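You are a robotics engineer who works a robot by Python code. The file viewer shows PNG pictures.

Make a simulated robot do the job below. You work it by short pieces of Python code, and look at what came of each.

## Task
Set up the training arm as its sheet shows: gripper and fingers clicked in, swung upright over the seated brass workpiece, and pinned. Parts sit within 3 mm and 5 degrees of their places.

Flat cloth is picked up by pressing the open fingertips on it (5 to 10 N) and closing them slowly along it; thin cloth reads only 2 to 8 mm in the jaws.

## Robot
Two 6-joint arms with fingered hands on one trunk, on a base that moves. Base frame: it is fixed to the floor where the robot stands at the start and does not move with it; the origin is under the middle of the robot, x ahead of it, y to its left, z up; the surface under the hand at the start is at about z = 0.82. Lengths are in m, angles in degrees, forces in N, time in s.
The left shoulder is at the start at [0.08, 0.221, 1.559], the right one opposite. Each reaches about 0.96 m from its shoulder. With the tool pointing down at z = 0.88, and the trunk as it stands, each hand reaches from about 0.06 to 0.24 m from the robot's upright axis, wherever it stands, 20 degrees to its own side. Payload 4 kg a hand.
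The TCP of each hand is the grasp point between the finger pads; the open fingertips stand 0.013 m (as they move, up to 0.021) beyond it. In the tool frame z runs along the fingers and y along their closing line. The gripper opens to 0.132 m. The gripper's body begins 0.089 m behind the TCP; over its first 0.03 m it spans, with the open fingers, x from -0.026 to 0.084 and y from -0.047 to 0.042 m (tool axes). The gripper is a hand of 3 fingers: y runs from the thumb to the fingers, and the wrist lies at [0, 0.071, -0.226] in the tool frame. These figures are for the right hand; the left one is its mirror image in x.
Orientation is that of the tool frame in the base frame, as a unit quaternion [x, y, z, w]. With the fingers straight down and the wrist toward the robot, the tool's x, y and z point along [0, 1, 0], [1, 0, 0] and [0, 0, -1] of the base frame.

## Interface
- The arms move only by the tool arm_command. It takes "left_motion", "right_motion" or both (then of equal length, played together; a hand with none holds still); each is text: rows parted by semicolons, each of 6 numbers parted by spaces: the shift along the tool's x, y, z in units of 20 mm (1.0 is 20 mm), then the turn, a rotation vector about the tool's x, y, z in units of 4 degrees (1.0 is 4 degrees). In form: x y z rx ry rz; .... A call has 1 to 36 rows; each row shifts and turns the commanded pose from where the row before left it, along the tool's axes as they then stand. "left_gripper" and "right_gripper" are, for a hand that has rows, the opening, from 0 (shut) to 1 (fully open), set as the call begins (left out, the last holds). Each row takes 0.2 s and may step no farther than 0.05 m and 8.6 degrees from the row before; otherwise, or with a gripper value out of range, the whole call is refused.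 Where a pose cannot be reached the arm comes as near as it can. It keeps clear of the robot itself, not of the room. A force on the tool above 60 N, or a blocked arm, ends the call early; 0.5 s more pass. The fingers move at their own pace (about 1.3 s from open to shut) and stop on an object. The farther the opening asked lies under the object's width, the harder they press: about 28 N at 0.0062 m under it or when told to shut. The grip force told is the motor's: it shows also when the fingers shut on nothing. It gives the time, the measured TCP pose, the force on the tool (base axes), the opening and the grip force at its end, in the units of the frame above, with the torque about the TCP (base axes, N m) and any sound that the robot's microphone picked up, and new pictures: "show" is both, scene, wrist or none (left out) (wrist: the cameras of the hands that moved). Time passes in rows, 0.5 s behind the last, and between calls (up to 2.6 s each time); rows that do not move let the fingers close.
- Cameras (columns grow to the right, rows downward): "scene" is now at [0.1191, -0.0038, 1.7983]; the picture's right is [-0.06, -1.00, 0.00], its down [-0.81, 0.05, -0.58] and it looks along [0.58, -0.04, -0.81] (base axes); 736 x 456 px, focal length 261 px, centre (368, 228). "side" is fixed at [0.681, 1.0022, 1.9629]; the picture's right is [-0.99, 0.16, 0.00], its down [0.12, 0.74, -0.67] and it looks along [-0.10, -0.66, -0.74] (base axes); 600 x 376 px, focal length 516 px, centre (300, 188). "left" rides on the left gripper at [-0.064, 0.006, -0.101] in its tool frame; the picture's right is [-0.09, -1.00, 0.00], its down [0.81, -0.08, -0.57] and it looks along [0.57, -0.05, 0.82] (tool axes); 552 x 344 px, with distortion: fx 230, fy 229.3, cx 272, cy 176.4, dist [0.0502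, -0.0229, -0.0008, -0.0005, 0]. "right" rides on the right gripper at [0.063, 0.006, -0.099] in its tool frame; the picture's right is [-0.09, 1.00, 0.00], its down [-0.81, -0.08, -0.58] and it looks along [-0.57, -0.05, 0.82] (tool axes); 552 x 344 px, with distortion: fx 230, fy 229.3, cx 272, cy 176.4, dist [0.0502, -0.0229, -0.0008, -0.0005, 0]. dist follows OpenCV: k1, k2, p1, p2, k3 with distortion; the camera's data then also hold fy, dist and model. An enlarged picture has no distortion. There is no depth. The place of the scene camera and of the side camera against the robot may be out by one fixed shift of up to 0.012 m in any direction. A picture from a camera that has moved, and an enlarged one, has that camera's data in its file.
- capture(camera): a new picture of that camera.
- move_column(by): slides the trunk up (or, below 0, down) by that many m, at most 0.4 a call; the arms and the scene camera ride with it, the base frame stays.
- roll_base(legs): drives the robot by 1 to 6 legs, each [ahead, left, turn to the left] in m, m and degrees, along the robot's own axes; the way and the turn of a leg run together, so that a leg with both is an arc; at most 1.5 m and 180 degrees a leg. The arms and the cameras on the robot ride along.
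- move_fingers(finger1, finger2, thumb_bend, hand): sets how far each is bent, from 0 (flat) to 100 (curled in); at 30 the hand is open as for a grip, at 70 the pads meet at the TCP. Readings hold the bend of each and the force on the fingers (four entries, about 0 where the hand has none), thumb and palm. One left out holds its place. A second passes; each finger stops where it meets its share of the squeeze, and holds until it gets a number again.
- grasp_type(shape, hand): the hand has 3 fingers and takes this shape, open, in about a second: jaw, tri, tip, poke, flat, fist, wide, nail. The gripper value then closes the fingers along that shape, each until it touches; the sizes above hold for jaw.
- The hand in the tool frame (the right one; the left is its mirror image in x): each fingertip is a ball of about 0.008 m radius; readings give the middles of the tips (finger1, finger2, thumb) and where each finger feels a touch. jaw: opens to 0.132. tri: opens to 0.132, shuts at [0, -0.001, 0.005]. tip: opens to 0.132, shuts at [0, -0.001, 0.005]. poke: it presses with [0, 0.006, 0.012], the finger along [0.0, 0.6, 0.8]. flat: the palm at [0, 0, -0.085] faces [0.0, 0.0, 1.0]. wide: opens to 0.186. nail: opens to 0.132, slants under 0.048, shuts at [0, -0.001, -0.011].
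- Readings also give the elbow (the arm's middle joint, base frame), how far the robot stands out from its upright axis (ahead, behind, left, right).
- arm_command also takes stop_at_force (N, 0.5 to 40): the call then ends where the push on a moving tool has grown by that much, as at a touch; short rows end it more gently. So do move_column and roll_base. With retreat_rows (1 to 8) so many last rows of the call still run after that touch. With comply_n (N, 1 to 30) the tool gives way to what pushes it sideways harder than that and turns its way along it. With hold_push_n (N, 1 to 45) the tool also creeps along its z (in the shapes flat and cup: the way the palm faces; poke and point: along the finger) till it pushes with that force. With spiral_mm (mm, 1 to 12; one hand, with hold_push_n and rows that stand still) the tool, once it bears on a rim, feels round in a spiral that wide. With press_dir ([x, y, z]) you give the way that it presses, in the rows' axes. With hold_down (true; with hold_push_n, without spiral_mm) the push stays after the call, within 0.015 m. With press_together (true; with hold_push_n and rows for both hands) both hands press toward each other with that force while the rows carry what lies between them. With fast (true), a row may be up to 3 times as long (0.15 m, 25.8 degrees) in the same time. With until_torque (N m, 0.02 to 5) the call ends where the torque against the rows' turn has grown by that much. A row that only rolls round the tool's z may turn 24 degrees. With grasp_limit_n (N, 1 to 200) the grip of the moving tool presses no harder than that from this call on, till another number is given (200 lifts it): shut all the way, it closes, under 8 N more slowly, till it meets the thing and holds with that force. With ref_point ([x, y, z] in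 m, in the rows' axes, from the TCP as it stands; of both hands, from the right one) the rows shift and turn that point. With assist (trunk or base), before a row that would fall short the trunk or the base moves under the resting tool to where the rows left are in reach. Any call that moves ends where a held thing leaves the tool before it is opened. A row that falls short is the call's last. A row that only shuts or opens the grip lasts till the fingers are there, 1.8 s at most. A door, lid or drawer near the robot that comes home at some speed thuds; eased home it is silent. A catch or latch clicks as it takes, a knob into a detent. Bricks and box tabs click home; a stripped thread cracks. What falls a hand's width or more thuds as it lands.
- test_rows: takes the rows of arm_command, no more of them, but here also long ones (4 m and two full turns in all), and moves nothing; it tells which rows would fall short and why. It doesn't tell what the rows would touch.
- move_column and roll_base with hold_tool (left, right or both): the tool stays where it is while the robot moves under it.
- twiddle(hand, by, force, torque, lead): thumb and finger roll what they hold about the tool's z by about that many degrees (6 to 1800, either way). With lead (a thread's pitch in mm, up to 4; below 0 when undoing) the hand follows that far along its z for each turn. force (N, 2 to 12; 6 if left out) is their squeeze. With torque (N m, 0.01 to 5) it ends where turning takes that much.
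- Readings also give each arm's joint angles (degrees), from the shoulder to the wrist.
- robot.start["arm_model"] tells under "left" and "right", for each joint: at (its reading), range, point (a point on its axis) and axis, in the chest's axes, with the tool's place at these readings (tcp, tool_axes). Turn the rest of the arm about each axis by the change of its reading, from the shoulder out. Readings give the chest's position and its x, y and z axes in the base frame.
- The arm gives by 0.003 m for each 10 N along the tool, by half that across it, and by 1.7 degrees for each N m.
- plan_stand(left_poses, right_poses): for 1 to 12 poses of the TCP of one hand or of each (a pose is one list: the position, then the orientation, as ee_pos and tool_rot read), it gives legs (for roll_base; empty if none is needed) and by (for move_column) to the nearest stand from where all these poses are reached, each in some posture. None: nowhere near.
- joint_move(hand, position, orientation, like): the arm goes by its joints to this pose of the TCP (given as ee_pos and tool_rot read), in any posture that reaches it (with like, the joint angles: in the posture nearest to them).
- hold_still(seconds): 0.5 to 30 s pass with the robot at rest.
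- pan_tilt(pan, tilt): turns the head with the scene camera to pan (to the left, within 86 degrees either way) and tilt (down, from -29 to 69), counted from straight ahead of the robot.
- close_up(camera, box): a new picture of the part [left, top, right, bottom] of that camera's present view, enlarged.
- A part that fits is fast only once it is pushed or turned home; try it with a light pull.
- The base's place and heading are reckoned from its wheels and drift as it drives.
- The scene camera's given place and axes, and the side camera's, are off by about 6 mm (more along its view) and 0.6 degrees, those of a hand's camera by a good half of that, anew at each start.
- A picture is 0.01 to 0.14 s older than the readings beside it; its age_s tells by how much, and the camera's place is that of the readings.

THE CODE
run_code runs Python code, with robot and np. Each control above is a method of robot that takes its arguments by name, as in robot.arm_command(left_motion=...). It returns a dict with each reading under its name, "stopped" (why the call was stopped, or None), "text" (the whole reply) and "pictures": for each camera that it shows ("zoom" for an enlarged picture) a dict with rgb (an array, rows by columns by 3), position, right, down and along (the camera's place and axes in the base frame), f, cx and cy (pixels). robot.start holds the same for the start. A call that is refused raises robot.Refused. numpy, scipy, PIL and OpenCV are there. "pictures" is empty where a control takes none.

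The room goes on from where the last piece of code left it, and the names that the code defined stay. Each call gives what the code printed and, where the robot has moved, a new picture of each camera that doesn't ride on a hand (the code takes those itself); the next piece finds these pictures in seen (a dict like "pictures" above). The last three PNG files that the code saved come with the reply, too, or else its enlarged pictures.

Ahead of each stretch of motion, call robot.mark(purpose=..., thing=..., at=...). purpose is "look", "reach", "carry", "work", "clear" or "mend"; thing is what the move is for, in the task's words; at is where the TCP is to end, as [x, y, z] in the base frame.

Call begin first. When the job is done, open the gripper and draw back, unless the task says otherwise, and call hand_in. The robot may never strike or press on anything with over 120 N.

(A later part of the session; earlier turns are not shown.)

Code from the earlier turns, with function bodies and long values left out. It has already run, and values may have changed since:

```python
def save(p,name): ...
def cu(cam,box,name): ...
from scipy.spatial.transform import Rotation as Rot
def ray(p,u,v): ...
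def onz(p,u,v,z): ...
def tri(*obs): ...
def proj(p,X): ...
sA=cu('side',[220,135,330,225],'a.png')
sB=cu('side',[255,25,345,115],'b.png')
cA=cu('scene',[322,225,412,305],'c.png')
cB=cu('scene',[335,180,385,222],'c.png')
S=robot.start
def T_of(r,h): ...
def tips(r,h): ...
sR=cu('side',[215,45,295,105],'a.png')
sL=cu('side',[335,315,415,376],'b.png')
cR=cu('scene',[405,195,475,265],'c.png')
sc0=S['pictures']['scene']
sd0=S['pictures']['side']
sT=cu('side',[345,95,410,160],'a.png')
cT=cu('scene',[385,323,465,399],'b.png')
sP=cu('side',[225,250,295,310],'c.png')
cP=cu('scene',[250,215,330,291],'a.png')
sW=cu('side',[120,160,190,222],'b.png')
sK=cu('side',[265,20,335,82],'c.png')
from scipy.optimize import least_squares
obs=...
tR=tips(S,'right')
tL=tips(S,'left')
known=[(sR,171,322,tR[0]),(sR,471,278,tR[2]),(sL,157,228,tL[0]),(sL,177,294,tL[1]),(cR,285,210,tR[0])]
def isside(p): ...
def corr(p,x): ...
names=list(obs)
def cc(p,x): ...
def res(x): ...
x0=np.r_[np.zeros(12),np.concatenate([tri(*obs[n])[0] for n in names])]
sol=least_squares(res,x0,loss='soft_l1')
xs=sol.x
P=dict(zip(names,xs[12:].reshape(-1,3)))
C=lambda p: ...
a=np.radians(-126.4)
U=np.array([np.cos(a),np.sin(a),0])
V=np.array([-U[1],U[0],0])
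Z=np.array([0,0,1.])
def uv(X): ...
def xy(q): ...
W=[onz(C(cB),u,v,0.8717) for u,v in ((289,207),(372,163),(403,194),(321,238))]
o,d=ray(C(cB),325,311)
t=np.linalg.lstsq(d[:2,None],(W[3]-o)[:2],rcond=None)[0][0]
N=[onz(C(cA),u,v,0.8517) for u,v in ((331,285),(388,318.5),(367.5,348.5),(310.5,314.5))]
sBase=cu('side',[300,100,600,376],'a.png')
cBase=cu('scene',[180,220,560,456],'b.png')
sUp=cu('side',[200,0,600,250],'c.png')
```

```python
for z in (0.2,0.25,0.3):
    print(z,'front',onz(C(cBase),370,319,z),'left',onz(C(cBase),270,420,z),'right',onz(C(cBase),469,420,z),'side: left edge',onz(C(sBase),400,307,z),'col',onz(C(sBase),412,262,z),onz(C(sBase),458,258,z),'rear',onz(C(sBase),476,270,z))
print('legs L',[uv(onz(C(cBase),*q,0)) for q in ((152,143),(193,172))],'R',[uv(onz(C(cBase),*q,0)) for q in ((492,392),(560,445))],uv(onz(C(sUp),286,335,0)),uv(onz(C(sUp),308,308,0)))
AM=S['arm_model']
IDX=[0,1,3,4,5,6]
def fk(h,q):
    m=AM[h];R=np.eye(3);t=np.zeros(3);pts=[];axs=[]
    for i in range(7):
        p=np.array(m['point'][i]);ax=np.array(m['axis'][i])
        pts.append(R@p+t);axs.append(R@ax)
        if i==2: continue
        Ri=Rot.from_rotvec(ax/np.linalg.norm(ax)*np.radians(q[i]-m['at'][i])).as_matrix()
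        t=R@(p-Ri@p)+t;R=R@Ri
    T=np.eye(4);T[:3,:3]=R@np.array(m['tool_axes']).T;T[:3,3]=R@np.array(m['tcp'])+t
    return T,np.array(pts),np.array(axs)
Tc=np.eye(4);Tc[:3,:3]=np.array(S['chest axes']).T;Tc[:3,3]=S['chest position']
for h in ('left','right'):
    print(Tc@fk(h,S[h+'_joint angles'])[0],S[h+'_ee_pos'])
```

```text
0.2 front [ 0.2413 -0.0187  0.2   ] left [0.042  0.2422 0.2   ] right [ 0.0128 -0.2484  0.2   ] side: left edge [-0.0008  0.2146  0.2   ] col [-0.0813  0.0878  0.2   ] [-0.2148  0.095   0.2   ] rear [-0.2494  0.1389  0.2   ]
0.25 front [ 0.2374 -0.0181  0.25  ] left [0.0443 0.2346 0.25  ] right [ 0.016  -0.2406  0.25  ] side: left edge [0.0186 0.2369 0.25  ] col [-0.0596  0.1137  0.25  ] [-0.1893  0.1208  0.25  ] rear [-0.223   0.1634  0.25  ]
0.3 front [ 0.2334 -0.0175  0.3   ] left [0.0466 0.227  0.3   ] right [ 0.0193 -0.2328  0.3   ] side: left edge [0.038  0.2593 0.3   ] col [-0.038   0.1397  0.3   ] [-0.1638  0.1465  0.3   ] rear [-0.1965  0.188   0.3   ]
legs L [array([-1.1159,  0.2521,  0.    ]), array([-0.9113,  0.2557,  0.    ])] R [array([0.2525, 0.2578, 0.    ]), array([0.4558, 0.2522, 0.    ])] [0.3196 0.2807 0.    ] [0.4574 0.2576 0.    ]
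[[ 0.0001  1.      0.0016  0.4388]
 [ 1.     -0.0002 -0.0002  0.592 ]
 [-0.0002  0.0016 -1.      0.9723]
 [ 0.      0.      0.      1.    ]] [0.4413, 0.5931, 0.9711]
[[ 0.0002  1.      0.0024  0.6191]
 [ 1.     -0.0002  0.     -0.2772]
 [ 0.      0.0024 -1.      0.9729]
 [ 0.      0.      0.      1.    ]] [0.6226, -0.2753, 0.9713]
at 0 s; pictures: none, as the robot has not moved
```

```python
def rv(ax,a):
    x,y,z=ax;c,s=np.cos(a),np.sin(a);k=1-c
    return np.array([[c+x*x*k,x*y*k-z*s,x*z*k+y*s],[y*x*k+z*s,c+y*y*k,y*z*k-x*s],[z*x*k-y*s,z*y*k+x*s,c+z*z*k]])
MM={}
for h in AM:
    m=AM[h];ax=np.array(m['axis'],float);n=np.linalg.norm(ax,axis=1);n[2]=1
    u_,_,vt=np.linalg.svd(np.array(m['tool_axes']).T)
    MM[h]=dict(p=np.array(m['point']),ax=ax/n[:,None],at=np.array(m['at']),lo=np.array(m['range'])[:,0],hi=np.array(m['range'])[:,1],R=u_@vt,t=np.array(m['tcp']))
def fk(h,q):
    m=MM[h];R=np.eye(3);t=np.zeros(3);pts=np.zeros((7,3));axs=np.zeros((7,3))
    for i in range(7):
        p=m['p'][i];pts[i]=R@p+t;axs[i]=R@m['ax'][i]
        if i==2: continue
        Ri=rv(m['ax'][i],np.radians(q[i]-m['at'][i]));t=R@(p-Ri@p)+t;R=R@Ri
    T=np.eye(4);T[:3,:3]=R@m['R'];T[:3,3]=R@m['t']+t
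    return T,pts,axs
def logR(R):
    w=np.array([R[2,1]-R[1,2],R[0,2]-R[2,0],R[1,0]-R[0,1]])/2;s=np.linalg.norm(w);c=(np.trace(R)-1)/2
    return w*np.arctan2(s,c)/s if s>1e-9 else w
def ik(h,Tt,q0,it=40):
    q=np.array(q0,float);m=MM[h]
    for _ in range(it):
        T,pts,axs=fk(h,q)
        e=np.r_[Tt[:3,3]-T[:3,3],0.3*logR(Tt[:3,:3]@T[:3,:3].T)]
        if np.linalg.norm(e)<2e-4: break
        J=np.r_[np.cross(axs[IDX],T[:3,3]-pts[IDX]).T,0.3*axs[IDX].T]
        dq=np.degrees(J.T@np.linalg.solve(J@J.T+1e-4*np.eye(6),e));dq*=min(1,25/np.abs(dq).max())
        q[IDX]+=dq;q=np.clip(q,m['lo']-1,m['hi']+1)
    return q,np.linalg.norm(e)
Ruv=np.array([U,V,Z]).T
def chest(u,v,hd,z):  # hd: heading relative to facing the table
    T=np.eye(4);T[:3,:3]=rv(Z,np.radians(-36.4+hd));T[:3,3]=xy([u,v,z])+T[:3,:3]@[0.008,0,0];return T
def pose(q,yang,tilt_y=0,tilt_x=0):
    y=xy([np.cos(np.radians(yang)),np.sin(np.radians(yang)),0]);z=-Z
    R=np.array([np.cross(y,z),y,z]).T@rv([0,1,0],np.radians(tilt_y))@rv([1,0,0],np.radians(tilt_x))
    T=np.eye(4);T[:3,:3]=R;T[:3,3]=xy(q);return T
def dseg(Pn,a,b):
    a=np.array(a,float);b=np.array(b,float);t=np.clip((Pn-a)@(b-a)/((b-a)@(b-a)),0,1);return np.linalg.norm(Pn-a-t[:,None]*(b-a),axis=1)
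def dbox(Pn,lo,hi): return np.linalg.norm(np.maximum(np.maximum(np.array(lo)-Pn,Pn-np.array(hi)),0),axis=1)
TC=np.array([-0.358,0.5623,0.9335])
def tarm(yaw=-10,a1=20,a2=90):
    d=np.array([np.cos(np.radians(yaw)),np.sin(np.radians(yaw)),0]);l=np.array([-d[1],d[0],0])
    E=TC+0.25*(d*np.cos(np.radians(a1))+Z*np.sin(np.radians(a1)));f=d*np.cos(np.radians(a2))+Z*np.sin(np.radians(a2))
    return d,l,E,f
def env(Q,st=(-10,20,90),full=False):
    d,l,E,f=tarm(*st);o={}
    o['table']=dbox(Q,[-0.99,0.215,0.7],[0.31,0.86,0.823]);o['wall']=0.88-Q[:,1]
    Q2=Q.copy();Q2[:,0]=Q[:,0]-np.clip(Q[:,0],-0.93,-0.51)
    o['sheet']=np.minimum(dseg(Q2,[0,0.437,0.823],[0,0.59,1.087]),dseg(Q2,[0,0.62,0.823],[0,0.52,0.96]))-0.003
    o['turret']=dseg(Q,TC-[0,0,0.1],TC-[0,0,0.01])-0.046
    o['upper']=dseg(Q,TC,E)-0.019;o['hub']=dseg(Q,E-0.01*l,E+0.045*l)-0.028
    o['fore']=dseg(Q,E+0.042*l,E+0.042*l+0.125*f)-0.021
    if full:
        G=E+0.042*l+0.155*f
        o['grip']=dseg(Q,G-0.03*l,G+0.03*l)-0.022
        o['fing']=np.minimum(dseg(Q,G-0.03*l,G-0.03*l+0.07*f),dseg(Q,G+0.03*l,G+0.03*l+0.07*f))-0.007
    return o
def body(h,q,Tch,fingers=None):
    T,pts,axs=fk(h,q);T=Tch@T;pts=pts@Tch[:3,:3].T+Tch[:3,3];sx=1 if h=='right' else -1
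    tp=lambda p:T[:3,:3]@np.array(p)+T[:3,3]
    L=[];
    def add(a,b,r,n,name):
        for t in np.linspace(0,1,n): L.append((a+(b-a)*t,r,name))
    add(pts[1],pts[3],0.06,6,'ua');add(pts[3],pts[3],0.08,1,'el');add(pts[3],pts[3]+(pts[5]-pts[3])*.4,0.06,4,'fa1');add(pts[3],pts[5],0.04,12,'fa');add(pts[5],pts[5],0.058,1,'wr')
    add(pts[5],tp([0,0.005,-0.14]),0.04,4,'fl');add(tp([0,0,-0.125]),tp([0,0,-0.115]),0.045,2,'palm');add(tp([sx*.067,0.006,-0.105]),tp([sx*.067,0.006,-0.105]),0.02,1,'cam')
    if fingers is not None:
        for x,s in ((0.012,1),(-0.012,1),(0,-1)):
            k=tp([x,s*(0.033+0.55*fingers/2),-0.04])
            add(tp([x,s*0.035,-0.09]),k,0.012,4,'fin');add(k,tp([x,s*(fingers/2+0.008),0.005]),0.009,5,'fin')
    return np.array([l[0] for l in L])@Ruv,np.array([l[1] for l in L]),[l[2] for l in L]
def clear(h,q,Tch,st=(-10,20,90),full=False,fingers=None,skip=()):
    Q,r,nm=body(h,q,Tch,fingers);best=(9,)
    for k,dv in env(Q,st,full).items():
        if k in skip: continue
        i=np.argmin(dv-r)
        if dv[i]-r[i]<best[0]: best=(round(float(dv[i]-r[i]),3),nm[i],k)
    return best
def sols(h,Tt,Tch):
    Tl=np.linalg.inv(Tch)@Tt;out=[]
    for j5,j6,j7 in ((0,-80,0),(60,-70,90),(-60,-70,-90),(60,-70,-90),(-60,-70,90),(120,60,0),(-120,60,0),(0,60,120),(0,60,-120)):
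        q,e=ik(h,Tl,[0,45,0,60,j5,j6,j7])
        if e<1e-3 and not any(np.abs(q-o).max()<3 for o in out): out.append(q)
    return out
for stand in ((-0.4,0.08,0,1.45),(-0.45,0.1,0,1.4),(-0.35,0.1,15,1.4),(-0.35,0.1,36,1.4)):
    Tch=chest(*stand);print('== stand',stand)
    for h in ('right','left'):
      for ya in (-21,159):
        for q in sols(h,pose([-0.563,0.764,0.856],ya),Tch): print(h,ya,np.round(q),clear(h,q,Tch))
```

```text
== stand (-0.4, 0.08, 0, 1.45)
left -21 [-12.  37.   0.  43. -41. -77. -91.] (-0.006, 'fa', 'sheet')
left -21 [-12.  37.   0.  43. 139.  77.  89.] (-0.006, 'fa', 'sheet')
== stand (-0.45, 0.1, 0, 1.4)
right -21 [-26.  42.   0.  43.  31. -58. 127.] (0.036, 'fa', 'sheet')
right -21 [ -26.   42.    0.   43. -149.   58.  -53.] (0.036, 'fa', 'sheet')
left -21 [-17.  33.   0.  58. -40. -89. -94.] (-0.036, 'fa', 'sheet')
left -21 [-17.  33.   0.  58. 140.  89.  86.] (-0.036, 'fa', 'sheet')
left 159 [ -4.  39.   0.  48.  38. -99.  75.] (-0.036, 'fa1', 'sheet')
left 159 [  -4.   39.    0.   48. -142.   99. -105.] (-0.036, 'fa1', 'sheet')
== stand (-0.35, 0.1, 15, 1.4)
right -21 [-19.  39.   0.  49.  26. -56. 137.] (0.036, 'cam', 'wall')
right -21 [ -19.   39.    0.   49. -154.   56.  -43.] (0.036, 'cam', 'wall')
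left -21 [-23.  43.   0.  41. -40. -77. -96.] (-0.015, 'fa', 'sheet')
left -21 [-23.  43.   0.  41. 140.  77.  84.] (-0.015, 'fa', 'sheet')
== stand (-0.35, 0.1, 36, 1.4)
right -21 [  4.  22.   0.  76.  25. -67. 140.] (0.036, 'cam', 'wall')
right -21 [   4.   22.    0.   76. -155.   67.  -40.] (0.036, 'cam', 'wall')
right 159 [  -4.   50.    0.   27.  -20. -113.  -31.] (0.015, 'fa1', 'sheet')
right 159 [ -4.  51.   0.  27. 160. 113. 149.] (0.016, 'fa1', 'sheet')
at 0 s; pictures: none, as the robot has not moved
```

```python
import time
def interp(Ta,Tb,n,via=None):
    w=logR(Ta[:3,:3].T@Tb[:3,:3]);out=[]
    for t in np.linspace(0,1,n+1)[1:]:
        T=np.eye(4);a=np.linalg.norm(w)
        T[:3,:3]=Ta[:3,:3]@(rv(w/a,a*t) if a>1e-9 else np.eye(3));T[:3,3]=Ta[:3,3]*(1-t)+Tb[:3,3]*t;out.append(T)
    return out
def marg(h,q):
    m=MM[h];return float(np.min(np.minimum(q-m['lo'],m['hi']-q)[IDX]))
def best(h,T,Tch,**k):
    o=[(round(marg(h,q)),np.round(q[IDX]).astype(int).tolist(),clear(h,q,Tch,**k)) for q in sols(h,T,Tch) if q[5]<0]
    return o
keys=[('work','right',pose([-0.563,0.764,0.856],-21),{}),('nest','right',pose([-0.316,0.438,0.872],90),{}),('nest-','right',pose([-0.316,0.438,0.872],-90),{}),
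('grip','right',pose([-0.058,0.314,0.877],90),{}),('grip-','right',pose([-0.058,0.314,0.877],-90),{}),('wrist','right',pose([-0.119,0.563,1.18],-10),dict(skip=('fore',))),
('fing','right',pose([0.08,0.315,0.88],-10),{}),('fingin','right',pose([-0.119,0.563,1.26],-10),{}),
('pin','left',pose([-0.656,0.362,0.874],180),{}),('pinin','left',pose([-0.428,0.562,0.91],90),dict(st=(-90,60,-90),full=True))]
for stand in ((-0.45,0.1,0,1.45),(-0.36,0.1,15,1.45),(-0.33,0.1,25,1.45),(-0.3,0.1,36,1.45)):
    Tch=chest(*stand);print('== stand',stand)
    for n,h,T,k in keys: print(' ',n,best(h,T,Tch,**k))
```

```text
== stand (-0.45, 0.1, 0, 1.45)
  work [(19, [-26, 49, 21, 38, -45, 115], (0.036, 'cam', 'wall'))]
  nest []
  nest- [(22, [-26, -28, 123, -19, -60, -150], (0.055, 'palm', 'upper'))]
  grip []
  grip- [(20, [71, -32, 127, 38, -82, 108], (0.124, 'palm', 'table'))]
  wrist []
  fing []
  fingin []
  pin [(10, [18, -30, 125, 39, -105, 80], (0.062, 'cam', 'sheet'))]
  pinin []
== stand (-0.36, 0.1, 15, 1.45)
  work [(35, [-18, 41, 37, 30, -48, 130], (0.036, 'cam', 'wall'))]
  nest []
  nest- [(23, [-34, -29, 124, -31, -70, -127], (0.055, 'palm', 'upper'))]
  grip []
  grip- [(4, [103, -44, 132, 40, -87, 91], (0.124, 'palm', 'table'))]
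  wrist []
  fing []
  fingin []
  pin [(-1, [14, -17, 116, 39, -116, 73], (0.062, 'cam', 'sheet'))]
  pinin []
== stand (-0.33, 0.1, 25, 1.45)
  work [(37, [-10, 34, 49, 27, -51, 135], (0.036, 'cam', 'wall'))]
  nest []
  nest- [(21, [-32, -32, 126, -34, -73, -119], (0.055, 'palm', 'upper'))]
  grip []
  grip- []
  wrist []
  fing []
  fingin []
  pin []
  pinin []
== stand (-0.3, 0.1, 36, 1.45)
  work [(33, [-1, 28, 59, 25, -54, 139], (0.036, 'cam', 'wall'))]
  nest []
  nest- [(20, [-29, -35, 127, -37, -76, -112], (0.055, 'palm', 'upper'))]
  grip [(1, [88, -38, 130, -34, -114, -60], (0.082, 'wr', 'hub'))]
  grip- []
  wrist []
  fing []
  fingin []
  pin []
  pinin []
at 0 s; pictures: none, as the robot has not moved
```

```python
def wrap(a): return (a+180)%360-180
def aik(h,Tl):
    m=MM[h];p=m['p'];ax=m['ax'];at=m['at']
    wt=m['R'].T@(p[5]-m['t']);Wc=Tl[:3,:3]@wt+Tl[:3,3]
    a0=ax[0];d=Wc-p[1];d0=p[5]-p[1]
    def ang(n,a,b):
        a=a-n*(a@n);b=b-n*(b@n);return np.arctan2(n@np.cross(a,b),a@b)
    out=[]
    e1=p[3]-p[1];e2=p[5]-p[3];L1=np.linalg.norm(e1);L2=np.linalg.norm(e2)
    c=(d@d-L1**2-L2**2)/(2*L1*L2)
    if abs(c)>1: return []
    b0=ang(ax[3],e1,e2);t3=np.sign(b0)*np.arccos(c)-b0
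    R3=rv(ax[3],t3);dd=e1+R3@e2
    for back in (0,):
        t0=ang(a0,d0,d)+back*np.pi;R0=rv(a0,t0)
        t1=ang(ax[1],dd,R0.T@d);Ra=R0@rv(ax[1],t1)@R3
        Rw=Ra.T@Tl[:3,:3]@m['R'].T
        g=Rw@ax[6];b6=ang(ax[5],ax[4],ax[6])
        for s in (1,-1):
            t5=s*np.sign(b6)*np.arccos(np.clip(g@ax[4],-1,1))-b6;R5=rv(ax[5],t5)
            t4=ang(ax[4],R5@ax[6],g);R6=(rv(ax[4],t4)@R5).T@Rw
            t6=ang(ax[6],ax[5],R6@ax[5])
            out.append(wrap(at+np.degrees([t0,t1,0,t3,t4,t5,t6])))
    return out
def best(h,T,Tch,**k):
    o=aik(h,np.linalg.inv(Tch)@T)
    return [(round(marg(h,q)),np.round(q[IDX]).astype(int).tolist()) for q in o]+([clear(h,o[0],Tch,**k)] if o else [])
for stand in ((-0.45,0.1,0,1.45),(-0.4,-0.1,0,1.45),(-0.3,-0.05,36,1.45)):
    Tch=chest(*stand);print('== stand',stand)
    for n,h,T,k in keys: print(' ',n,best(h,T,Tch,**k))
q=aik('right',np.linalg.inv(Tch)@keys[1][2])[0];print(Tch@fk('right',q)[0]-keys[1][2])
```

```text
== stand (-0.45, 0.1, 0, 1.45)
  work [(18, [-26, 49, 20, 38, -45, 115]), (18, [-26, 49, 20, -142, 45, -65]), (0.035, 'cam', 'wall')]
  nest [(-23, [-15, -7, 107, 15, -138, 23]), (-23, [-15, -7, 107, -165, 138, -157]), (0.055, 'palm', 'upper')]
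  nest- [(22, [-26, -28, 123, -19, -60, -150]), (3, [-26, -28, 123, 161, 60, 30]), (0.055, 'palm', 'upper')]
  grip [(-13, [40, -18, 118, -32, -128, -54]), (-13, [40, -18, 118, 148, 128, 126]), (0.082, 'wr', 'hub')]
  grip- [(20, [71, -32, 127, 38, -82, 108]), (20, [71, -32, 127, -142, 82, -72]), (0.124, 'palm', 'table')]
  wrist [(-24, [26, 26, 123, 69, -139, 132]), (-24, [26, 26, 123, -111, 139, -48]), (0.078, 'el', 'hub')]
  fing [(-20, [73, 2, 99, 25, -135, 40]), (-20, [73, 2, 99, -155, 135, -140]), (0.127, 'palm', 'table')]
  fingin [(-26, [26, 37, 123, 82, -141, 149]), (-26, [26, 37, 123, -98, 141, -31]), (0.049, 'el', 'fore')]
  pin [(10, [18, -30, 125, 39, -105, 79]), (10, [18, -30, 125, -141, 105, -101]), (0.062, 'cam', 'sheet')]
  pinin [(-19, [-28, 20, 80, 25, -134, 40]), (-19, [-28, 20, 80, -155, 134, -140]), (0.007, 'cam', 'upper')]
== stand (-0.4, -0.1, 0, 1.45)
  work []
  nest [(-14, [-15, 26, 64, 12, -129, 19]), (-14, [-15, 26, 64, -168, 129, -161]), (0.055, 'palm', 'upper')]
  nest- [(14, [-20, 4, 95, -14, -62, -158]), (-2, [-20, 4, 95, 166, 62, 22]), (0.055, 'palm', 'upper')]
  grip [(-23, [17, 6, 94, -16, -138, -25]), (-23, [17, 6, 94, 164, 138, 155]), (0.082, 'wr', 'hub')]
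  grip- [(19, [25, -15, 115, 17, -64, 153]), (1, [25, -15, 115, -163, 64, -27]), (0.124, 'palm', 'table')]
  wrist [(-6, [13, 46, 84, 48, -121, 117]), (-6, [13, 46, 84, -132, 121, -63]), (0.203, 'palm', 'hub')]
  fing [(-4, [46, 12, 87, 37, -119, 67]), (-4, [46, 12, 87, -143, 119, -113]), (0.127, 'palm', 'table')]
  fingin [(-11, [13, 53, 84, 52, -126, 124]), (-11, [13, 53, 84, -128, 126, -56]), (0.165, 'palm', 'fore')]
  pin [(7, [16, 2, 98, 41, -108, 84]), (7, [16, 2, 98, -139, 108, -96]), (0.062, 'cam', 'sheet')]
  pinin []
== stand (-0.3, -0.05, 36, 1.45)
  work []
  nest [(-21, [14, 1, 99, 20, -136, 32]), (-21, [14, 1, 99, -160, 136, -148]), (0.055, 'palm', 'upper')]
  nest- [(29, [2, -18, 117, -23, -66, -143]), (7, [2, -18, 117, 157, 66, 37]), (0.055, 'palm', 'upper')]
  grip [(-20, [61, -18, 118, -23, -135, -36]), (-20, [61, -18, 118, 157, 135, 144]), (0.082, 'wr', 'hub')]
  grip- [(18, [86, -37, 129, 32, -67, 124]), (16, [86, -37, 129, -148, 67, -56]), (0.124, 'palm', 'table')]
  wrist [(-19, [53, 28, 120, 62, -134, 133]), (-19, [53, 28, 120, -118, 134, -47]), (0.095, 'el', 'hub')]
  fing [(-17, [100, -4, 106, 30, -132, 50]), (-17, [100, -4, 106, -150, 132, -130]), (0.127, 'palm', 'table')]
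  fingin [(-23, [53, 38, 121, 72, -138, 148]), (-23, [53, 38, 121, -108, 138, -32]), (0.068, 'el', 'fore')]
  pin [(8, [-13, 21, 73, 38, -107, 75]), (8, [-13, 21, 73, -142, 107, -105]), (0.062, 'cam', 'sheet')]
  pinin []
[[-0.  0. -0.  0.]
 [ 0.  0.  0.  0.]
 [-0. -0. -0. -0.]
 [ 0.  0.  0.  0.]]
at 0 s; pictures: none, as the robot has not moved
```

```python
def hpose(q,yroll,zaz=80,zel=0):
    z=xy([np.cos(np.radians(zaz))*np.cos(np.radians(zel)),np.sin(np.radians(zaz))*np.cos(np.radians(zel)),np.sin(np.radians(zel))])
    r=np.cross(z,Z);r/=np.linalg.norm(r);up=np.cross(r,z)
    y=r*np.cos(np.radians(yroll))+up*np.sin(np.radians(yroll))
    T=np.eye(4);T[:3,:3]=np.array([np.cross(y,z),y,z]).T;T[:3,3]=xy(q);return T
def s0(h,T,Tch):
    o=aik(h,np.linalg.inv(Tch)@T);return o[0] if o else None
d_,l_,E_,f_=tarm(-10,60,90)
def forept(a,r=0.11): return E_+0.042*l_+r*(d_*np.cos(np.radians(a))+Z*np.sin(np.radians(a)))
keys=[('work','left',pose([-0.563,0.764,0.856],-21),{}),('nest','left',pose([-0.316,0.438,0.872],-90),{}),
('grip-','right',pose([-0.058,0.314,0.877],-90),{}),('wrist','right',pose([-0.119,0.563,1.21],-10),dict(skip=('fore',))),
('fing','right',pose([0.08,0.315,0.88],-60),{}),('fingin','right',pose([-0.119,0.563,1.27],-50),{}),
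('ua0','right',hpose(TC+0.17*(d_*.94+Z*.342),110),dict(skip=('upper',))),('ua1','right',hpose(TC+0.17*(d_*.5+Z*.866),150),dict(st=(-10,60,130))),
('fa130','right',hpose(forept(130),190),dict(st=(-10,60,130))),('fa20','right',hpose(forept(20),110),dict(st=(-10,60,20))),('fa-90','right',hpose(forept(-90),20),dict(st=(-10,60,-90))),
('pin','left',pose([-0.656,0.362,0.874],-30),{}),('pinin','left',pose([-0.428,0.562,0.91],-70),dict(st=(-90,60,-90),full=True))]
for stand in ((-0.366,0.09,-35,1.559),(-0.34,0.1,-30,1.559),(-0.33,0.08,-40,1.559),(-0.3,0.13,-20,1.559)):
    Tch=chest(*stand);print('== stand',stand,[uv((Tch@np.r_[MM[h]['p'][1],1])[:3]) for h in ('left','right')])
    for n,h,T,k in keys: print(' ',n,best(h,T,Tch,**k))
```

```text
== stand (-0.366, 0.09, -35, 1.559) [array([-0.4982,  0.2839,  1.5596]), array([-0.1365,  0.0306,  1.5592])]
  work [(50, [35, 15, 60, -42, -65, -96]), (26, [35, 15, 60, 138, 65, 84]), (0.01, 'fa', 'sheet')]
  nest [(40, [-31, -26, 104, -40, -65, -101]), (24, [-31, -26, 104, 140, 65, 79]), (0.055, 'palm', 'upper')]
  grip- [(22, [-15, -22, 102, 19, -44, 150]), (3, [-15, -22, 102, -161, 44, -30]), (0.124, 'palm', 'table')]
  wrist [(-2, [-26, 32, 95, 46, -117, 116]), (-2, [-26, 32, 95, -134, 117, -64]), (0.232, 'cam', 'wall')]
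  fing [(37, [14, -6, 89, 40, -78, 95]), (24, [14, -6, 89, -140, 78, -85]), (0.127, 'palm', 'table')]
  fingin [(8, [-28, 32, 107, 30, -107, 150]), (8, [-28, 32, 107, -150, 107, -30]), (0.175, 'palm', 'fore')]
  ua0 [(48, [-59, -7, 82, -53, -50, 52]), (37, [-59, -7, 82, 127, 50, -128]), (0.059, 'palm', 'hub')]
  ua1 [(32, [-73, 2, 83, -72, -83, 27]), (19, [-73, 2, 83, 108, 83, -153]), (0.051, 'palm', 'upper')]
  fa130 [(29, [-72, 10, 91, -96, -86, -18]), (10, [-72, 10, 91, 84, 86, 162]), (0.038, 'cam', 'hub')]
  fa20 [(30, [-45, -9, 117, -31, -65, 12]), (4, [-45, -9, 117, 149, 65, -168]), (0.021, 'cam', 'hub')]
  fa-90 [(60, [-47, -6, 82, 92, -16, -21]), (13, [-47, -6, 82, -88, 16, 159]), (0.024, 'cam', 'hub')]
  pin [(4, [102, -39, 110, 8, -32, 168]), (-8, [102, -39, 110, -172, 32, -12]), (0.1, 'palm', 'sheet')]
  pinin [(39, [11, -22, 108, -31, -59, -126]), (15, [11, -22, 108, 149, 59, 54]), (-0.016, 'wr', 'hub')]
== stand (-0.34, 0.1, -30, 1.559) [array([-0.4886,  0.2816,  1.5596]), array([-0.1062,  0.0608,  1.5592])]
  work [(51, [31, 15, 59, -41, -64, -97]), (25, [31, 15, 59, 139, 64, 83]), (0.011, 'fa', 'sheet')]
  nest [(39, [-34, -27, 104, -40, -64, -102]), (24, [-34, -27, 104, 140, 64, 78]), (0.055, 'palm', 'upper')]
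  grip- [(15, [-15, -28, 106, 15, -40, 157]), (-1, [-15, -28, 106, -165, 40, -23]), (0.124, 'palm', 'table')]
  wrist [(-3, [-23, 27, 103, 46, -118, 120]), (-3, [-23, 27, 103, -134, 118, -60]), (0.228, 'el', 'hub')]
  fing [(37, [19, -12, 95, 40, -78, 94]), (24, [19, -12, 95, -140, 78, -86]), (0.127, 'palm', 'table')]
  fingin [(6, [-26, 28, 114, 28, -109, 153]), (6, [-26, 28, 114, -152, 109, -27]), (0.175, 'palm', 'fore')]
  ua0 [(45, [-62, -9, 84, -55, -56, 57]), (39, [-62, -9, 84, 125, 56, -123]), (0.059, 'palm', 'hub')]
  ua1 [(26, [-74, 1, 83, -71, -89, 29]), (21, [-74, 1, 83, 109, 89, -151]), (0.051, 'palm', 'upper')]
  fa130 [(24, [-73, 9, 92, -97, -91, -19]), (11, [-73, 9, 92, 83, 91, 161]), (0.038, 'cam', 'hub')]
  fa20 [(27, [-46, -12, 120, -35, -68, 18]), (10, [-46, -12, 120, 145, 68, -162]), (0.021, 'cam', 'hub')]
  fa-90 [(57, [-49, -9, 85, 96, -10, -24]), (16, [-49, -9, 85, -84, 10, 156]), (0.024, 'cam', 'hub')]
  pin [(6, [98, -38, 110, 9, -33, 166]), (-7, [98, -38, 110, -171, 33, -14]), (0.1, 'palm', 'sheet')]
  pinin [(39, [8, -23, 108, -30, -58, -128]), (14, [8, -23, 108, 150, 58, 52]), (-0.016, 'wr', 'hub')]
== stand (-0.33, 0.08, -40, 1.559) [array([-0.4448,  0.2847,  1.5596]), array([-0.1065,  0.0008,  1.5592])]
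  work [(54, [47, 15, 59, -41, -61, -101]), (25, [47, 15, 59, 139, 61, 79]), (0.016, 'fa', 'sheet')]
  nest [(34, [-18, -32, 107, -40, -58, -106]), (24, [-18, -32, 107, 140, 58, 74]), (0.055, 'palm', 'upper')]
  grip- [(9, [-29, -19, 100, 11, -42, 163]), (-5, [-29, -19, 100, -169, 42, -17]), (0.124, 'palm', 'table')]
  wrist [(2, [-34, 35, 89, 44, -113, 116]), (2, [-34, 35, 89, -136, 113, -64]), (0.232, 'cam', 'wall')]
  fing [(42, [1, -6, 89, 39, -73, 100]), (23, [1, -6, 89, -141, 73, -80]), (0.127, 'palm', 'table')]
  fingin [(11, [-36, 35, 101, 27, -104, 151]), (11, [-36, 35, 101, -153, 104, -29]), (0.175, 'palm', 'fore')]
  ua0 [(40, [-67, -1, 76, -54, -51, 54]), (38, [-67, -1, 76, 126, 51, -126]), (0.059, 'palm', 'hub')]
  ua1 [(28, [-79, 9, 75, -72, -83, 29]), (21, [-79, 9, 75, 108, 83, -151]), (0.051, 'palm', 'upper')]
  fa130 [(28, [-78, 16, 82, -96, -87, -16]), (8, [-78, 16, 82, 84, 87, 164]), (0.038, 'cam', 'hub')]
  fa20 [(36, [-54, -3, 111, -33, -67, 16]), (8, [-54, -3, 111, 147, 67, -164]), (0.021, 'cam', 'hub')]
  fa-90 [(52, [-55, 0, 76, 95, -13, -23]), (15, [-55, 0, 76, -85, 13, 157]), (0.024, 'cam', 'hub')]
  pin [(-8, [115, -32, 108, 15, -38, 156]), (-8, [115, -32, 108, -164, 38, -24]), (0.1, 'palm', 'sheet')]
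  pinin [(32, [29, -25, 110, -25, -52, -140]), (9, [29, -25, 110, 155, 52, 40]), (-0.02, 'fa', 'hub')]
== stand (-0.3, 0.13, -20, 1.559) [array([-0.4779,  0.2831,  1.5596]), array([-0.0629,  0.132 ,  1.5592])]
  work [(52, [22, 15, 59, -41, -63, -98]), (25, [22, 15, 59, 139, 63, 82]), (0.012, 'fa', 'sheet')]
  nest [(38, [-43, -28, 105, -40, -63, -103]), (24, [-43, -28, 105, 140, 63, 77]), (0.055, 'palm', 'upper')]
  grip- [(-4, [-18, -39, 111, 3, -33, 176]), (-13, [-18, -39, 111, -177, 33, -4]), (0.124, 'palm', 'table')]
  wrist [(-4, [-18, 18, 118, 47, -119, 128]), (-4, [-18, 18, 118, -133, 119, -52]), (0.199, 'el', 'hub')]
  fing [(35, [36, -24, 104, 40, -80, 87]), (24, [36, -24, 104, -140, 80, -93]), (0.127, 'palm', 'table')]
  fingin [(2, [-22, 21, 128, 26, -113, 160]), (2, [-22, 21, 128, -154, 113, -20]), (0.175, 'palm', 'fore')]
  ua0 [(39, [-68, -13, 88, -55, -68, 68]), (39, [-68, -13, 88, 125, 68, -112]), (0.059, 'palm', 'hub')]
  ua1 [(14, [-77, -1, 86, -70, -101, 33]), (14, [-77, -1, 86, 110, 101, -147]), (0.051, 'palm', 'upper')]
  fa130 [(13, [-74, 7, 95, -99, -102, -21]), (13, [-74, 7, 95, 81, 102, 159]), (0.038, 'cam', 'hub')]
  fa20 [(21, [-51, -20, 126, -43, -76, 30]), (21, [-51, -20, 126, 137, 76, -150]), (0.02, 'cam', 'hub')]
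  fa-90 [(1, [-53, -16, 91, -114, -5, -171]), (50, [-53, -16, 91, 66, 5, 10]), (0.024, 'cam', 'hub')]
  pin [(10, [90, -36, 110, 12, -34, 162]), (-4, [90, -36, 110, -168, 34, -18]), (0.1, 'palm', 'sheet')]
  pinin [(38, [1, -23, 109, -29, -56, -131]), (13, [1, -23, 109, 151, 56, 49]), (-0.016, 'wr', 'hub')]
at 0 s; pictures: none, as the robot has not moved
```

```python
def body(h,q,Tch,fingers=None):
    T,pts,axs=fk(h,q);T=Tch@T;pts=pts@Tch[:3,:3].T+Tch[:3,3];sx=1 if h=='right' else -1
    tp=lambda p:T[:3,:3]@np.array(p)+T[:3,3]
    L=[];
    def add(a,b,r,n,name):
        for t in np.linspace(0,1,n): L.append((a+(b-a)*t,r,name))
    add(pts[1],pts[3],0.055,6,'ua');add(pts[3],pts[3],0.08,1,'el');add(pts[3],pts[4]+(pts[5]-pts[4])*.15,0.052,4,'fa1');add(pts[4],pts[5],0.035,12,'fa');add(pts[5],pts[5],0.055,1,'wr')
    add(pts[5],tp([0,0.005,-0.14]),0.036,4,'fl');add(tp([0,0,-0.125]),tp([0,0,-0.115]),0.045,2,'palm');add(tp([sx*.067,0.006,-0.105]),tp([sx*.067,0.006,-0.105]),0.02,1,'cam')
    if fingers is not None:
        for x,s in ((0.012,1),(-0.012,1),(0,-1)):
            k=tp([x,s*(0.033+0.3*fingers/2),-0.04])
            add(tp([x,s*0.03,-0.09]),k,0.012,4,'fin');add(k,tp([x,s*(fingers/2+0.008),0.005]),0.009,5,'fin')
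    return np.array([l[0] for l in L])@Ruv,np.array([l[1] for l in L]),[l[2] for l in L]
for stand in ((-0.22,0.12,-25,1.559),(-0.22,0.12,-35,1.559),(-0.18,0.13,-25,1.559),(-0.22,0.09,-25,1.5),(-0.18,0.15,-15,1.559)):
    Tch=chest(*stand);print('== stand',stand,[uv((Tch@np.r_[MM[h]['p'][1],1])[:3]) for h in ('left','right')])
    for n,T in (('work',pose([-0.563,0.764,0.856],-21)),('workup',pose([-0.55,0.764,0.98],-21)),('mid',pose([-0.40,0.66,1.04],-50)),('mid2',pose([-0.34,0.52,1.04],-75)),('nestup',pose([-0.316,0.438,0.95],-90)),('nest',pose([-0.316,0.438,0.872],-90))): print(' ',n,best('left',T,Tch))
keys2=keys[2:-2]+[('pin','left',pose([-0.656,0.362,0.874],-135),{}),('pinin','left',pose([-0.428,0.562,0.91],-135),dict(st=(-90,60,-90),full=True)),('pinup','left',pose([-0.428,0.562,0.98],-135),dict(st=(-90,60,-90),full=True))]
for stand in ((-0.385,-0.02,-5,1.559),(-0.37,-0.06,-5,1.559),(-0.36,-0.05,-15,1.559)):
    Tch=chest(*stand);print('== stand',stand,[uv((Tch@np.r_[MM[h]['p'][1],1])[:3]) for h in ('left','right')])
    for n,h,T,k in keys2: print(' ',n,best(h,T,Tch,**k))
g=cu('scene',[190,130,330,260],'a.png')
```

```text
== stand (-0.22, 0.12, -25, 1.559) [array([-0.3839,  0.288 ,  1.5596]), array([0.0164, 0.1014, 1.5592])]
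  work [(55, [39, 17, 57, -40, -55, -107]), (24, [39, 17, 57, 140, 55, 73]), (0.022, 'fa', 'sheet')]
  workup [(40, [38, 12, 85, -34, -75, -121]), (18, [38, 12, 85, 146, 75, 59]), (0.069, 'fa1', 'sheet')]
  mid [(29, [20, -8, 118, -28, -81, -138]), (12, [20, -8, 118, 152, 81, 42]), (0.065, 'cam', 'sheet')]
  mid2 [(11, [4, -32, 136, -23, -71, -143]), (7, [4, -32, 136, 157, 71, 37]), (0.13, 'cam', 'sheet')]
  nestup [(22, [-16, -43, 125, -31, -54, -127]), (15, [-16, -43, 125, 149, 54, 53]), (0.09, 'palm', 'upper')]
  nest [(27, [-16, -39, 110, -36, -45, -119]), (20, [-16, -39, 110, 144, 45, 61]), (0.055, 'palm', 'upper')]
== stand (-0.22, 0.12, -35, 1.559) [array([-0.3522,  0.3139,  1.5596]), array([0.0095, 0.0606, 1.5592])]
  work [(53, [54, 14, 61, -38, -54, -113]), (22, [54, 14, 61, 142, 54, 67]), (0.029, 'fa', 'sheet')]
  workup [(42, [52, 10, 88, -32, -73, -126]), (16, [52, 10, 88, 148, 73, 54]), (0.071, 'palm', 'wall')]
  mid [(25, [36, -12, 122, -25, -78, -142]), (9, [36, -12, 122, 155, 78, 38]), (0.065, 'cam', 'sheet')]
  mid2 [(8, [23, -38, 139, -19, -65, -150]), (3, [23, -38, 139, 161, 65, 30]), (0.13, 'cam', 'sheet')]
  nestup [(16, [1, -50, 127, -30, -47, -131]), (14, [1, -50, 127, 150, 47, 49]), (0.09, 'palm', 'upper')]
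  nest [(21, [1, -45, 112, -36, -38, -123]), (20, [1, -45, 112, 144, 38, 57]), (0.055, 'palm', 'upper')]
== stand (-0.18, 0.13, -25, 1.559) [array([-0.3439,  0.298 ,  1.5596]), array([0.0564, 0.1114, 1.5592])]
  work [(54, [44, 17, 56, -38, -52, -112]), (22, [44, 17, 56, 142, 52, 68]), (0.032, 'fa', 'sheet')]
  workup [(43, [43, 12, 84, -32, -72, -126]), (16, [43, 12, 84, 148, 72, 54]), (0.071, 'palm', 'wall')]
  mid [(27, [27, -10, 120, -24, -78, -144]), (8, [27, -10, 120, 156, 78, 36]), (0.065, 'cam', 'sheet')]
  mid2 [(10, [17, -36, 137, -16, -65, -155]), (0, [17, -36, 137, 164, 65, 25]), (0.13, 'cam', 'sheet')]
  nestup [(18, [3, -48, 127, -21, -43, -147]), (5, [3, -48, 127, 159, 43, 33]), (0.09, 'palm', 'upper')]
  nest [(23, [3, -43, 111, -26, -33, -140]), (10, [3, -43, 111, 154, 33, 40]), (0.055, 'palm', 'upper')]
== stand (-0.22, 0.09, -25, 1.5) [array([-0.3839,  0.258 ,  1.5006]), array([0.0164, 0.0714, 1.5002])]
  work [(52, [38, 19, 64, -37, -63, -113]), (20, [38, 19, 64, 144, 63, 67]), (0.011, 'fa', 'sheet')]
  workup [(33, [37, 18, 87, -33, -82, -125]), (17, [37, 18, 87, 147, 82, 55]), (0.047, 'fa1', 'sheet')]
  mid [(25, [20, -1, 121, -27, -90, -143]), (11, [20, -1, 121, 153, 90, 37]), (0.065, 'cam', 'sheet')]
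  mid2 [(6, [7, -24, 141, -21, -83, -151]), (5, [7, -24, 141, 159, 83, 29]), (0.13, 'cam', 'sheet')]
  nestup [(13, [-7, -41, 134, -23, -60, -143]), (7, [-7, -41, 134, 157, 60, 37]), (0.09, 'palm', 'upper')]
  nest [(27, [-7, -39, 120, -27, -50, -136]), (11, [-7, -39, 120, 153, 50, 44]), (0.055, 'palm', 'upper')]
== stand (-0.18, 0.15, -15, 1.559) [array([-0.3705,  0.287 ,  1.5596]), array([0.056 , 0.1727, 1.5592])]
  work [(54, [31, 18, 56, -39, -54, -109]), (23, [31, 18, 56, 141, 54, 71]), (0.025, 'fa', 'sheet')]
  workup [(41, [29, 13, 84, -33, -74, -122]), (17, [29, 13, 84, 147, 74, 58]), (0.071, 'palm', 'wall')]
  mid [(29, [12, -8, 118, -26, -80, -140]), (10, [12, -8, 118, 154, 80, 40]), (0.065, 'cam', 'sheet')]
  mid2 [(11, [-2, -33, 136, -21, -69, -147]), (5, [-2, -33, 136, 159, 69, 33]), (0.13, 'cam', 'sheet')]
  nestup [(21, [-20, -45, 126, -28, -50, -133]), (12, [-20, -45, 126, 152, 50, 47]), (0.09, 'palm', 'upper')]
  nest [(26, [-20, -40, 110, -34, -41, -125]), (18, [-20, -40, 110, 146, 41, 55]), (0.055, 'palm', 'upper')]
== stand (-0.385, -0.02, -5, 1.559) [array([-0.5964,  0.0818,  1.5596]), array([-0.1565,  0.0433,  1.5592])]
  grip- [(30, [21, -23, 103, 23, -46, 142]), (7, [21, -23, 103, -157, 46, -38]), (0.124, 'palm', 'table')]
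  wrist [(-4, [7, 31, 97, 47, -119, 115]), (-4, [7, 31, 97, -133, 119, -65]), (0.232, 'cam', 'wall')]
  fing [(35, [47, -5, 88, 40, -80, 92]), (24, [47, -5, 88, -140, 80, -88]), (0.127, 'palm', 'table')]
  fingin [(6, [5, 31, 109, 31, -109, 149]), (6, [5, 31, 109, -149, 109, -31]), (0.175, 'palm', 'fore')]
  ua0 [(56, [-26, -10, 85, -53, -47, 50]), (37, [-26, -10, 85, 127, 47, -130]), (0.059, 'palm', 'hub')]
  ua1 [(33, [-42, -2, 87, -72, -82, 26]), (18, [-42, -2, 87, 108, 82, -154]), (0.051, 'palm', 'upper')]
  fa130 [(30, [-41, 6, 95, -95, -85, -19]), (11, [-41, 6, 95, 85, 85, 161]), (0.038, 'cam', 'hub')]
  fa20 [(28, [-11, -11, 119, -28, -63, 9]), (1, [-11, -11, 119, 152, 63, -171]), (0.02, 'cam', 'hub')]
  fa-90 [(58, [-13, -8, 84, 91, -19, -21]), (13, [-13, -8, 84, -89, 19, 159]), (0.024, 'cam', 'hub')]
  pin [(44, [31, -18, 99, 40, -71, 99]), (24, [31, -18, 99, -140, 71, -81]), (0.083, 'cam', 'sheet')]
  pinin [(31, [-10, 11, 75, 24, -52, 141]), (8, [-10, 11, 75, -156, 52, -39]), (0.02, 'palm', 'upper')]
  pinup [(25, [-10, 10, 88, 21, -63, 147]), (5, [-10, 10, 88, -159, 63, -33]), (0.011, 'cam', 'sheet')]
== stand (-0.37, -0.06, -5, 1.559) [array([-0.5814,  0.0418,  1.5596]), array([-0.1415,  0.0033,  1.5592])]
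  grip- [(20, [14, -18, 99, 18, -45, 152]), (2, [14, -18, 99, -162, 45, -28]), (0.124, 'palm', 'table')]
  wrist [(0, [5, 36, 88, 45, -115, 114]), (0, [5, 36, 88, -135, 115, -66]), (0.232, 'cam', 'wall')]
  fing [(39, [41, -2, 86, 40, -76, 97]), (24, [41, -2, 86, -140, 76, -83]), (0.127, 'palm', 'table')]
  fingin [(10, [3, 35, 101, 29, -105, 148]), (10, [3, 35, 101, -151, 105, -32]), (0.175, 'palm', 'fore')]
  ua0 [(62, [-26, -4, 79, -53, -47, 50]), (37, [-26, -4, 79, 127, 47, -130]), (0.059, 'palm', 'hub')]
  ua1 [(35, [-40, 5, 79, -72, -80, 27]), (19, [-40, 5, 79, 108, 80, -153]), (0.051, 'palm', 'upper')]
  fa130 [(32, [-40, 13, 87, -95, -83, -17]), (9, [-40, 13, 87, 85, 83, 163]), (0.038, 'cam', 'hub')]
  fa20 [(34, [-13, -5, 113, -30, -64, 11]), (3, [-13, -5, 113, 150, 64, -169]), (0.02, 'cam', 'hub')]
  fa-90 [(64, [-15, -2, 78, 92, -18, -22]), (14, [-15, -2, 78, -88, 18, 158]), (0.024, 'cam', 'hub')]
  pin [(44, [30, -11, 93, 40, -71, 101]), (24, [30, -11, 93, -140, 71, -79]), (0.083, 'cam', 'sheet')]
  pinin [(35, [-7, 17, 66, 26, -51, 137]), (10, [-7, 17, 66, -154, 51, -43]), (0.02, 'palm', 'upper')]
  pinup [(29, [-7, 15, 80, 23, -63, 143]), (7, [-7, 15, 80, -157, 63, -37]), (0.011, 'cam', 'sheet')]
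== stand (-0.36, -0.05, -15, 1.559) [array([-0.5505,  0.087 ,  1.5596]), array([-0.124 , -0.0273,  1.5592])]
  grip- [(12, [-1, -14, 96, 13, -44, 160]), (-3, [-1, -14, 96, -167, 44, -20]), (0.124, 'palm', 'table')]
  wrist [(4, [-8, 40, 81, 44, -111, 112]), (4, [-8, 40, 81, -136, 111, -68]), (0.232, 'cam', 'wall')]
  fing [(43, [26, -1, 84, 39, -72, 101]), (23, [26, -1, 84, -141, 72, -79]), (0.127, 'palm', 'table')]
  fingin [(14, [-10, 38, 95, 28, -101, 148]), (12, [-10, 38, 95, -152, 101, -32]), (0.175, 'palm', 'fore')]
  ua0 [(67, [-37, 2, 72, -53, -48, 51]), (37, [-37, 2, 72, 127, 48, -129]), (0.059, 'palm', 'hub')]
  ua1 [(36, [-50, 10, 72, -72, -79, 28]), (20, [-50, 10, 72, 108, 79, -152]), (0.051, 'palm', 'upper')]
  fa130 [(32, [-49, 18, 79, -96, -83, -14]), (6, [-49, 18, 79, 84, 83, 166]), (0.038, 'cam', 'hub')]
  fa20 [(40, [-25, 0, 107, -31, -65, 13]), (5, [-25, 0, 107, 149, 65, -167]), (0.02, 'cam', 'hub')]
  fa-90 [(69, [-27, 4, 72, 95, -16, -24]), (16, [-27, 4, 72, -85, 16, 156]), (0.024, 'cam', 'hub')]
  pin [(38, [50, -15, 96, 40, -77, 92]), (24, [50, -15, 96, -140, 77, -88]), (0.083, 'cam', 'sheet')]
  pinin [(37, [5, 8, 78, 27, -55, 135]), (11, [5, 8, 78, -153, 55, -45]), (0.02, 'palm', 'upper')]
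  pinup [(31, [5, 7, 91, 24, -66, 141]), (8, [5, 7, 91, -156, 66, -39]), (0.011, 'cam', 'sheet')]
at 0 s; pictures: a.png
```

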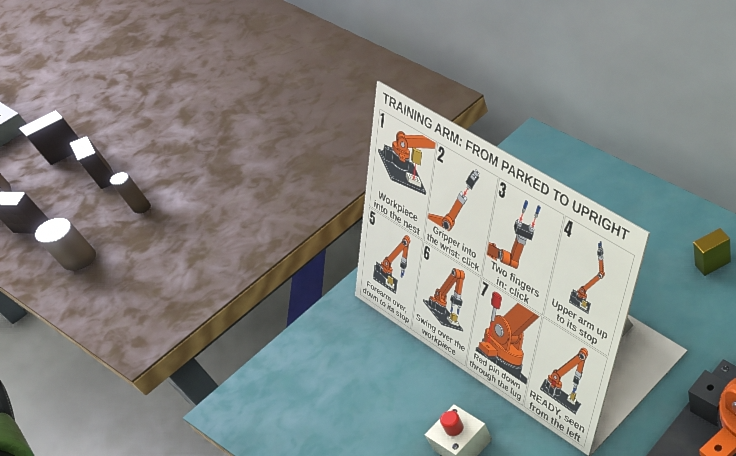

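```python
from scipy.interpolate import CubicSpline, PchipInterpolator
LAST=dict(S)
def chestT(r):
    T=np.eye(4);T[:3,:3]=np.array(r['chest axes']).T;T[:3,3]=r['chest position'];return T
def dist_T(A,B): return np.linalg.norm(A[:3,3]-B[:3,3]),np.degrees(Rot.from_matrix(A[:3,:3].T@B[:3,:3]).magnitude())
def jpath(h,qs,Tch,n=300):
    qs=np.array(qs,float);s=np.r_[0,np.cumsum(np.linalg.norm(np.diff(qs,axis=0)*[1,1,0,1,.4,.4,.3],axis=1))]
    f=PchipInterpolator(s,qs) if len(qs)>2 else (lambda t:qs[0]+np.outer(t/s[-1],qs[1]-qs[0]))
    Q=f(np.linspace(0,s[-1],n));return [Tch@fk(h,q)[0] for q in Q]
def cpath(Ts,n=300):
    Pn=np.array([T[:3,3] for T in Ts]);R0=Ts[0][:3,:3]
    w=[Rot.from_matrix(T[:3,:3]@R0.T).as_rotvec() for T in Ts]
    for i in range(1,len(w)):
        a=np.linalg.norm(w[i])
        if a>1e-6:
            alt=w[i]*(1-2*np.pi/a)
            if np.linalg.norm(alt-w[i-1])<np.linalg.norm(w[i]-w[i-1]): w[i]=alt
    X=np.c_[Pn,np.array(w)];s=np.r_[0,np.cumsum(np.linalg.norm(np.diff(X,axis=0)*[1,1,1,.15,.15,.15],axis=1)+1e-6)]
    Y=PchipInterpolator(s,X)(np.linspace(0,s[-1],n));out=[]
    for y in Y:
        T=np.eye(4);T[:3,3]=y[:3];T[:3,:3]=Rot.from_rotvec(y[3:]).as_matrix()@R0;out.append(T)
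    return out
def anchor(path,T0,T1=None):
    # blend out the model's small offset so the path starts at the measured pose
    out=[];n=len(path)
    dp=T0[:3,3]-path[0][:3,3];dw=Rot.from_matrix(T0[:3,:3]@path[0][:3,:3].T).as_rotvec()
    for i,T in enumerate(path):
        k=1-i/(n-1);A=T.copy();A[:3,3]+=k*dp;A[:3,:3]=Rot.from_rotvec(k*dw).as_matrix()@A[:3,:3];out.append(A)
    return out
def cost(path,v,w): return np.r_[0,np.cumsum([max(a/v,b/w,1e-9) for a,b in (dist_T(A,B) for A,B in zip(path[:-1],path[1:]))])]
def prof(n):
    k=np.ones(n)
    if n>=6: k[:2]=[.4,.8];k[-3:]=[.8,.5,.25]
    elif n>=3: k[0]=.6;k[-1]=.4
    return np.cumsum(k)
def nrows(path,v=0.04,w=7.8):
    c=cost(path,v,w)[-1];n=1
    while prof(n)[-1]<c: n+=1
    return n
def sample(path,n,v=0.04,w=7.8):
    c=cost(path,v,w);k=prof(n);out=[]
    for t in k/k[-1]*c[-1]:
        i=min(max(np.searchsorted(c,t),1),len(c)-1);f=(t-c[i-1])/(c[i]-c[i-1]);A,B=path[i-1],path[i]
        T=np.eye(4);T[:3,3]=A[:3,3]*(1-f)+B[:3,3]*f;T[:3,:3]=A[:3,:3]@Rot.from_rotvec(f*Rot.from_matrix(A[:3,:3].T@B[:3,:3]).as_rotvec()).as_matrix();out.append(T)
    return out
def torows(T0,Ts):
    rows=[]
    for T in Ts:
        D=np.linalg.inv(T0)@T;rows.append(np.r_[D[:3,3]/0.02,np.degrees(Rot.from_matrix(D[:3,:3]).as_rotvec())/4]);T0=T
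    return '; '.join(' '.join('%.4f'%x for x in r) for r in rows)
def follow(h,Ts,Tch,q0):
    qs=[]
    for T in Ts:
        o=aik(h,np.linalg.inv(Tch)@T)
        if not o: qs.append(None);continue
        o=[q0+wrap(q-q0) for q in o];q0=min(o,key=lambda q:np.abs(q-q0).sum());qs.append(q0)
    return qs
def check(h,Ts,Tch,q0,verbose=False,**k):
    qs=follow(h,Ts,Tch,np.array(q0,float));o=[]
    for T,q in zip(Ts,qs):
        if q is None: print('unreachable',uv(T[:3,3]));continue
        o.append((marg(h,q),clear(h,q,Tch,**k)))
        if verbose: print(uv(T[:3,3]),np.round(q[IDX]),round(o[-1][0]),o[-1][1])
    print(h,len(Ts),'rows; joint margin',round(min(a for a,b in o),1),'clear',min(b for a,b in o))
    return qs
S1=(-0.18,0.13,-25,1.559);S2=(-0.37,-0.05,-10,1.559)
Tc0=chestT(S)
qL0=np.array(S['left_joint angles']);qR0=np.array(S['right_joint angles'])
qL1=s0('left',pose([-0.40,0.45,1.07],-50),chest(*S1))
qR1=s0('right',pose([0.06,0.48,1.02],-44),Tc0)
qRv=s0('right',pose([-0.02,0.68,1.02],60,0,-12),Tc0)
print(qL1,qR1,qRv)
pL=anchor(jpath('left',[qL0,qL1],Tc0),T_of(S,'left'));pR=anchor(jpath('right',[qR0,qRv,qR1],Tc0),T_of(S,'right'))
n=max(nrows(pL),nrows(pR));TL=sample(pL,n);TR=sample(pR,n)
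_=check('left',TL,Tc0,qL0,fingers=0.1);_=check('right',TR,Tc0,qR0,True,fingers=0.1)
print(robot.test_rows(left_motion=torows(T_of(S,'left'),TL),right_motion=torows(T_of(S,'right'),TR))['text'])
```

```text
[  31.4273  -46.4906    0.      146.4147  -22.7931  -66.8674 -143.7   ] [ 31.4426 -21.8708   0.     126.3452  26.0651 -73.862  138.5605] [  20.8515   22.7011    0.       78.2379   22.6131 -119.3655   53.5373]
left 25 rows; joint margin 0.6 clear (0.155, 'fin', 'table')
[-0.1458  0.6703  0.9746] [   6.   46.   29.   -2. -114.   -3.] 1 (0.024, 'fin', 'hub')
[-0.1406  0.6809  0.981 ] [   7.   44.   35.    1. -116.    2.] -1 (0.031, 'fin', 'hub')
[-0.1321  0.6921  0.9889] [   9.   42.   41.    5. -117.    8.] -2 (0.038, 'fin', 'hub')
[-0.1213  0.7005  0.9962] [  11.   39.   46.    8. -118.   14.] -3 (0.045, 'fin', 'hub')
[-0.1083  0.7058  1.0029] [  13.   37.   52.   12. -118.   20.] -3 (0.05, 'fin', 'hub')
[-0.093   0.7076  1.0086] [  15.   34.   58.   15. -119.   27.] -4 (0.053, 'fin', 'hub')
[-0.0757  0.7055  1.0131] [  17.   31.   63.   18. -119.   34.] -4 (0.055, 'fin', 'hub')
[-0.0567  0.6994  1.0164] [  18.   28.   69.   20. -119.   42.] -4 (0.056, 'fin', 'hub')
[-0.0362  0.6896  1.0184] [  20.   25.   74.   22. -119.   49.] -4 (0.057, 'fin', 'hub')
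[-0.0152  0.6764  1.0193] [  21.   22.   79.   23. -119.   56.] -4 (0.061, 'fin', 'hub')
[0.0039 0.6624 1.0191] [  22.   19.   84.   23. -118.   63.] -3 (0.063, 'palm', 'fore')
[0.0201 0.6479 1.0182] [  23.   16.   88.   24. -117.   70.] -2 (0.066, 'palm', 'fore')
[0.0337 0.6332 1.0168] [  24.   13.   92.   24. -115.   76.] 0 (0.069, 'palm', 'fore')
[0.0449 0.6181 1.0151] [  25.   10.   96.   25. -112.   82.] 3 (0.073, 'palm', 'fore')
[0.0538 0.6029 1.0133] [  26.    6.  100.   25. -109.   89.] 6 (0.077, 'palm', 'fore')
[0.0605 0.5876 1.0116] [  27.    3.  103.   25. -106.   95.] 9 (0.081, 'palm', 'fore')
[0.0654 0.5723 1.0102] [  28.    0.  107.   25. -102.  101.] 13 (0.086, 'palm', 'fore')
[0.0684 0.5571 1.0093] [ 29.  -3. 110.  26. -98. 106.] 17 (0.092, 'palm', 'fore')
[0.0698 0.5422 1.009 ] [ 29.  -6. 113.  26. -94. 112.] 21 (0.096, 'fin', 'hub')
[0.0697 0.5277 1.0095] [ 30. -10. 116.  26. -90. 118.] 25 (0.1, 'fin', 'hub')
[0.0683 0.5136 1.0109] [ 30. -13. 119.  26. -86. 124.] 28 (0.103, 'fin', 'hub')
[0.0657 0.5    1.0135] [ 31. -16. 122.  26. -81. 130.] 25 (0.104, 'fin', 'hub')
[0.063  0.4896 1.0164] [ 31. -19. 124.  26. -77. 134.] 23 (0.105, 'fin', 'hub')
[0.0611 0.4832 1.0187] [ 31. -21. 126.  26. -75. 137.] 21 (0.106, 'fin', 'hub')
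[0.06   0.4801 1.02  ] [ 31. -22. 126.  26. -74. 139.] 21 (0.106, 'fin', 'hub')
right 25 rows; joint margin -4.1 clear (0.024, 'fin', 'hub')
left hand would fall short: row 18, 19, 20, 21, 22, 23, 24, 25 (row 18: the arm would meet the robot's body; short by 0.01 m and 3.0 degrees; no clear posture reaches the last pose from here; it does with the base 0.0 m ahead and 0.1 to the left; it does with the tool turned by [14.0, -6.0, 0.0] degrees about the base axes; with assist the robot looks for a place from which the rows are in reach)
right hand would fall short: row 2, 3, 4, 5, 6, 7, 8, 9, 10, 11, 13 (row 2: joint 5 at its end (1 is at the shoulder); short by 0.007 m and 3.0 degrees; another posture of the arm reaches the last pose; with assist the robot looks for a place from which the rows are in reach)
left fingertips at the last pose, as now bent (base frame): [[0.15, 0.272, 1.065], [0.171, 0.262, 1.064], [0.224, 0.402, 1.065]]
right fingertips at the last pose, as now bent (base frame): [[0.277, -0.358, 1.015], [0.273, -0.335, 1.015], [0.422, -0.322, 1.016]]
at 0 s; pictures: scene, side
```

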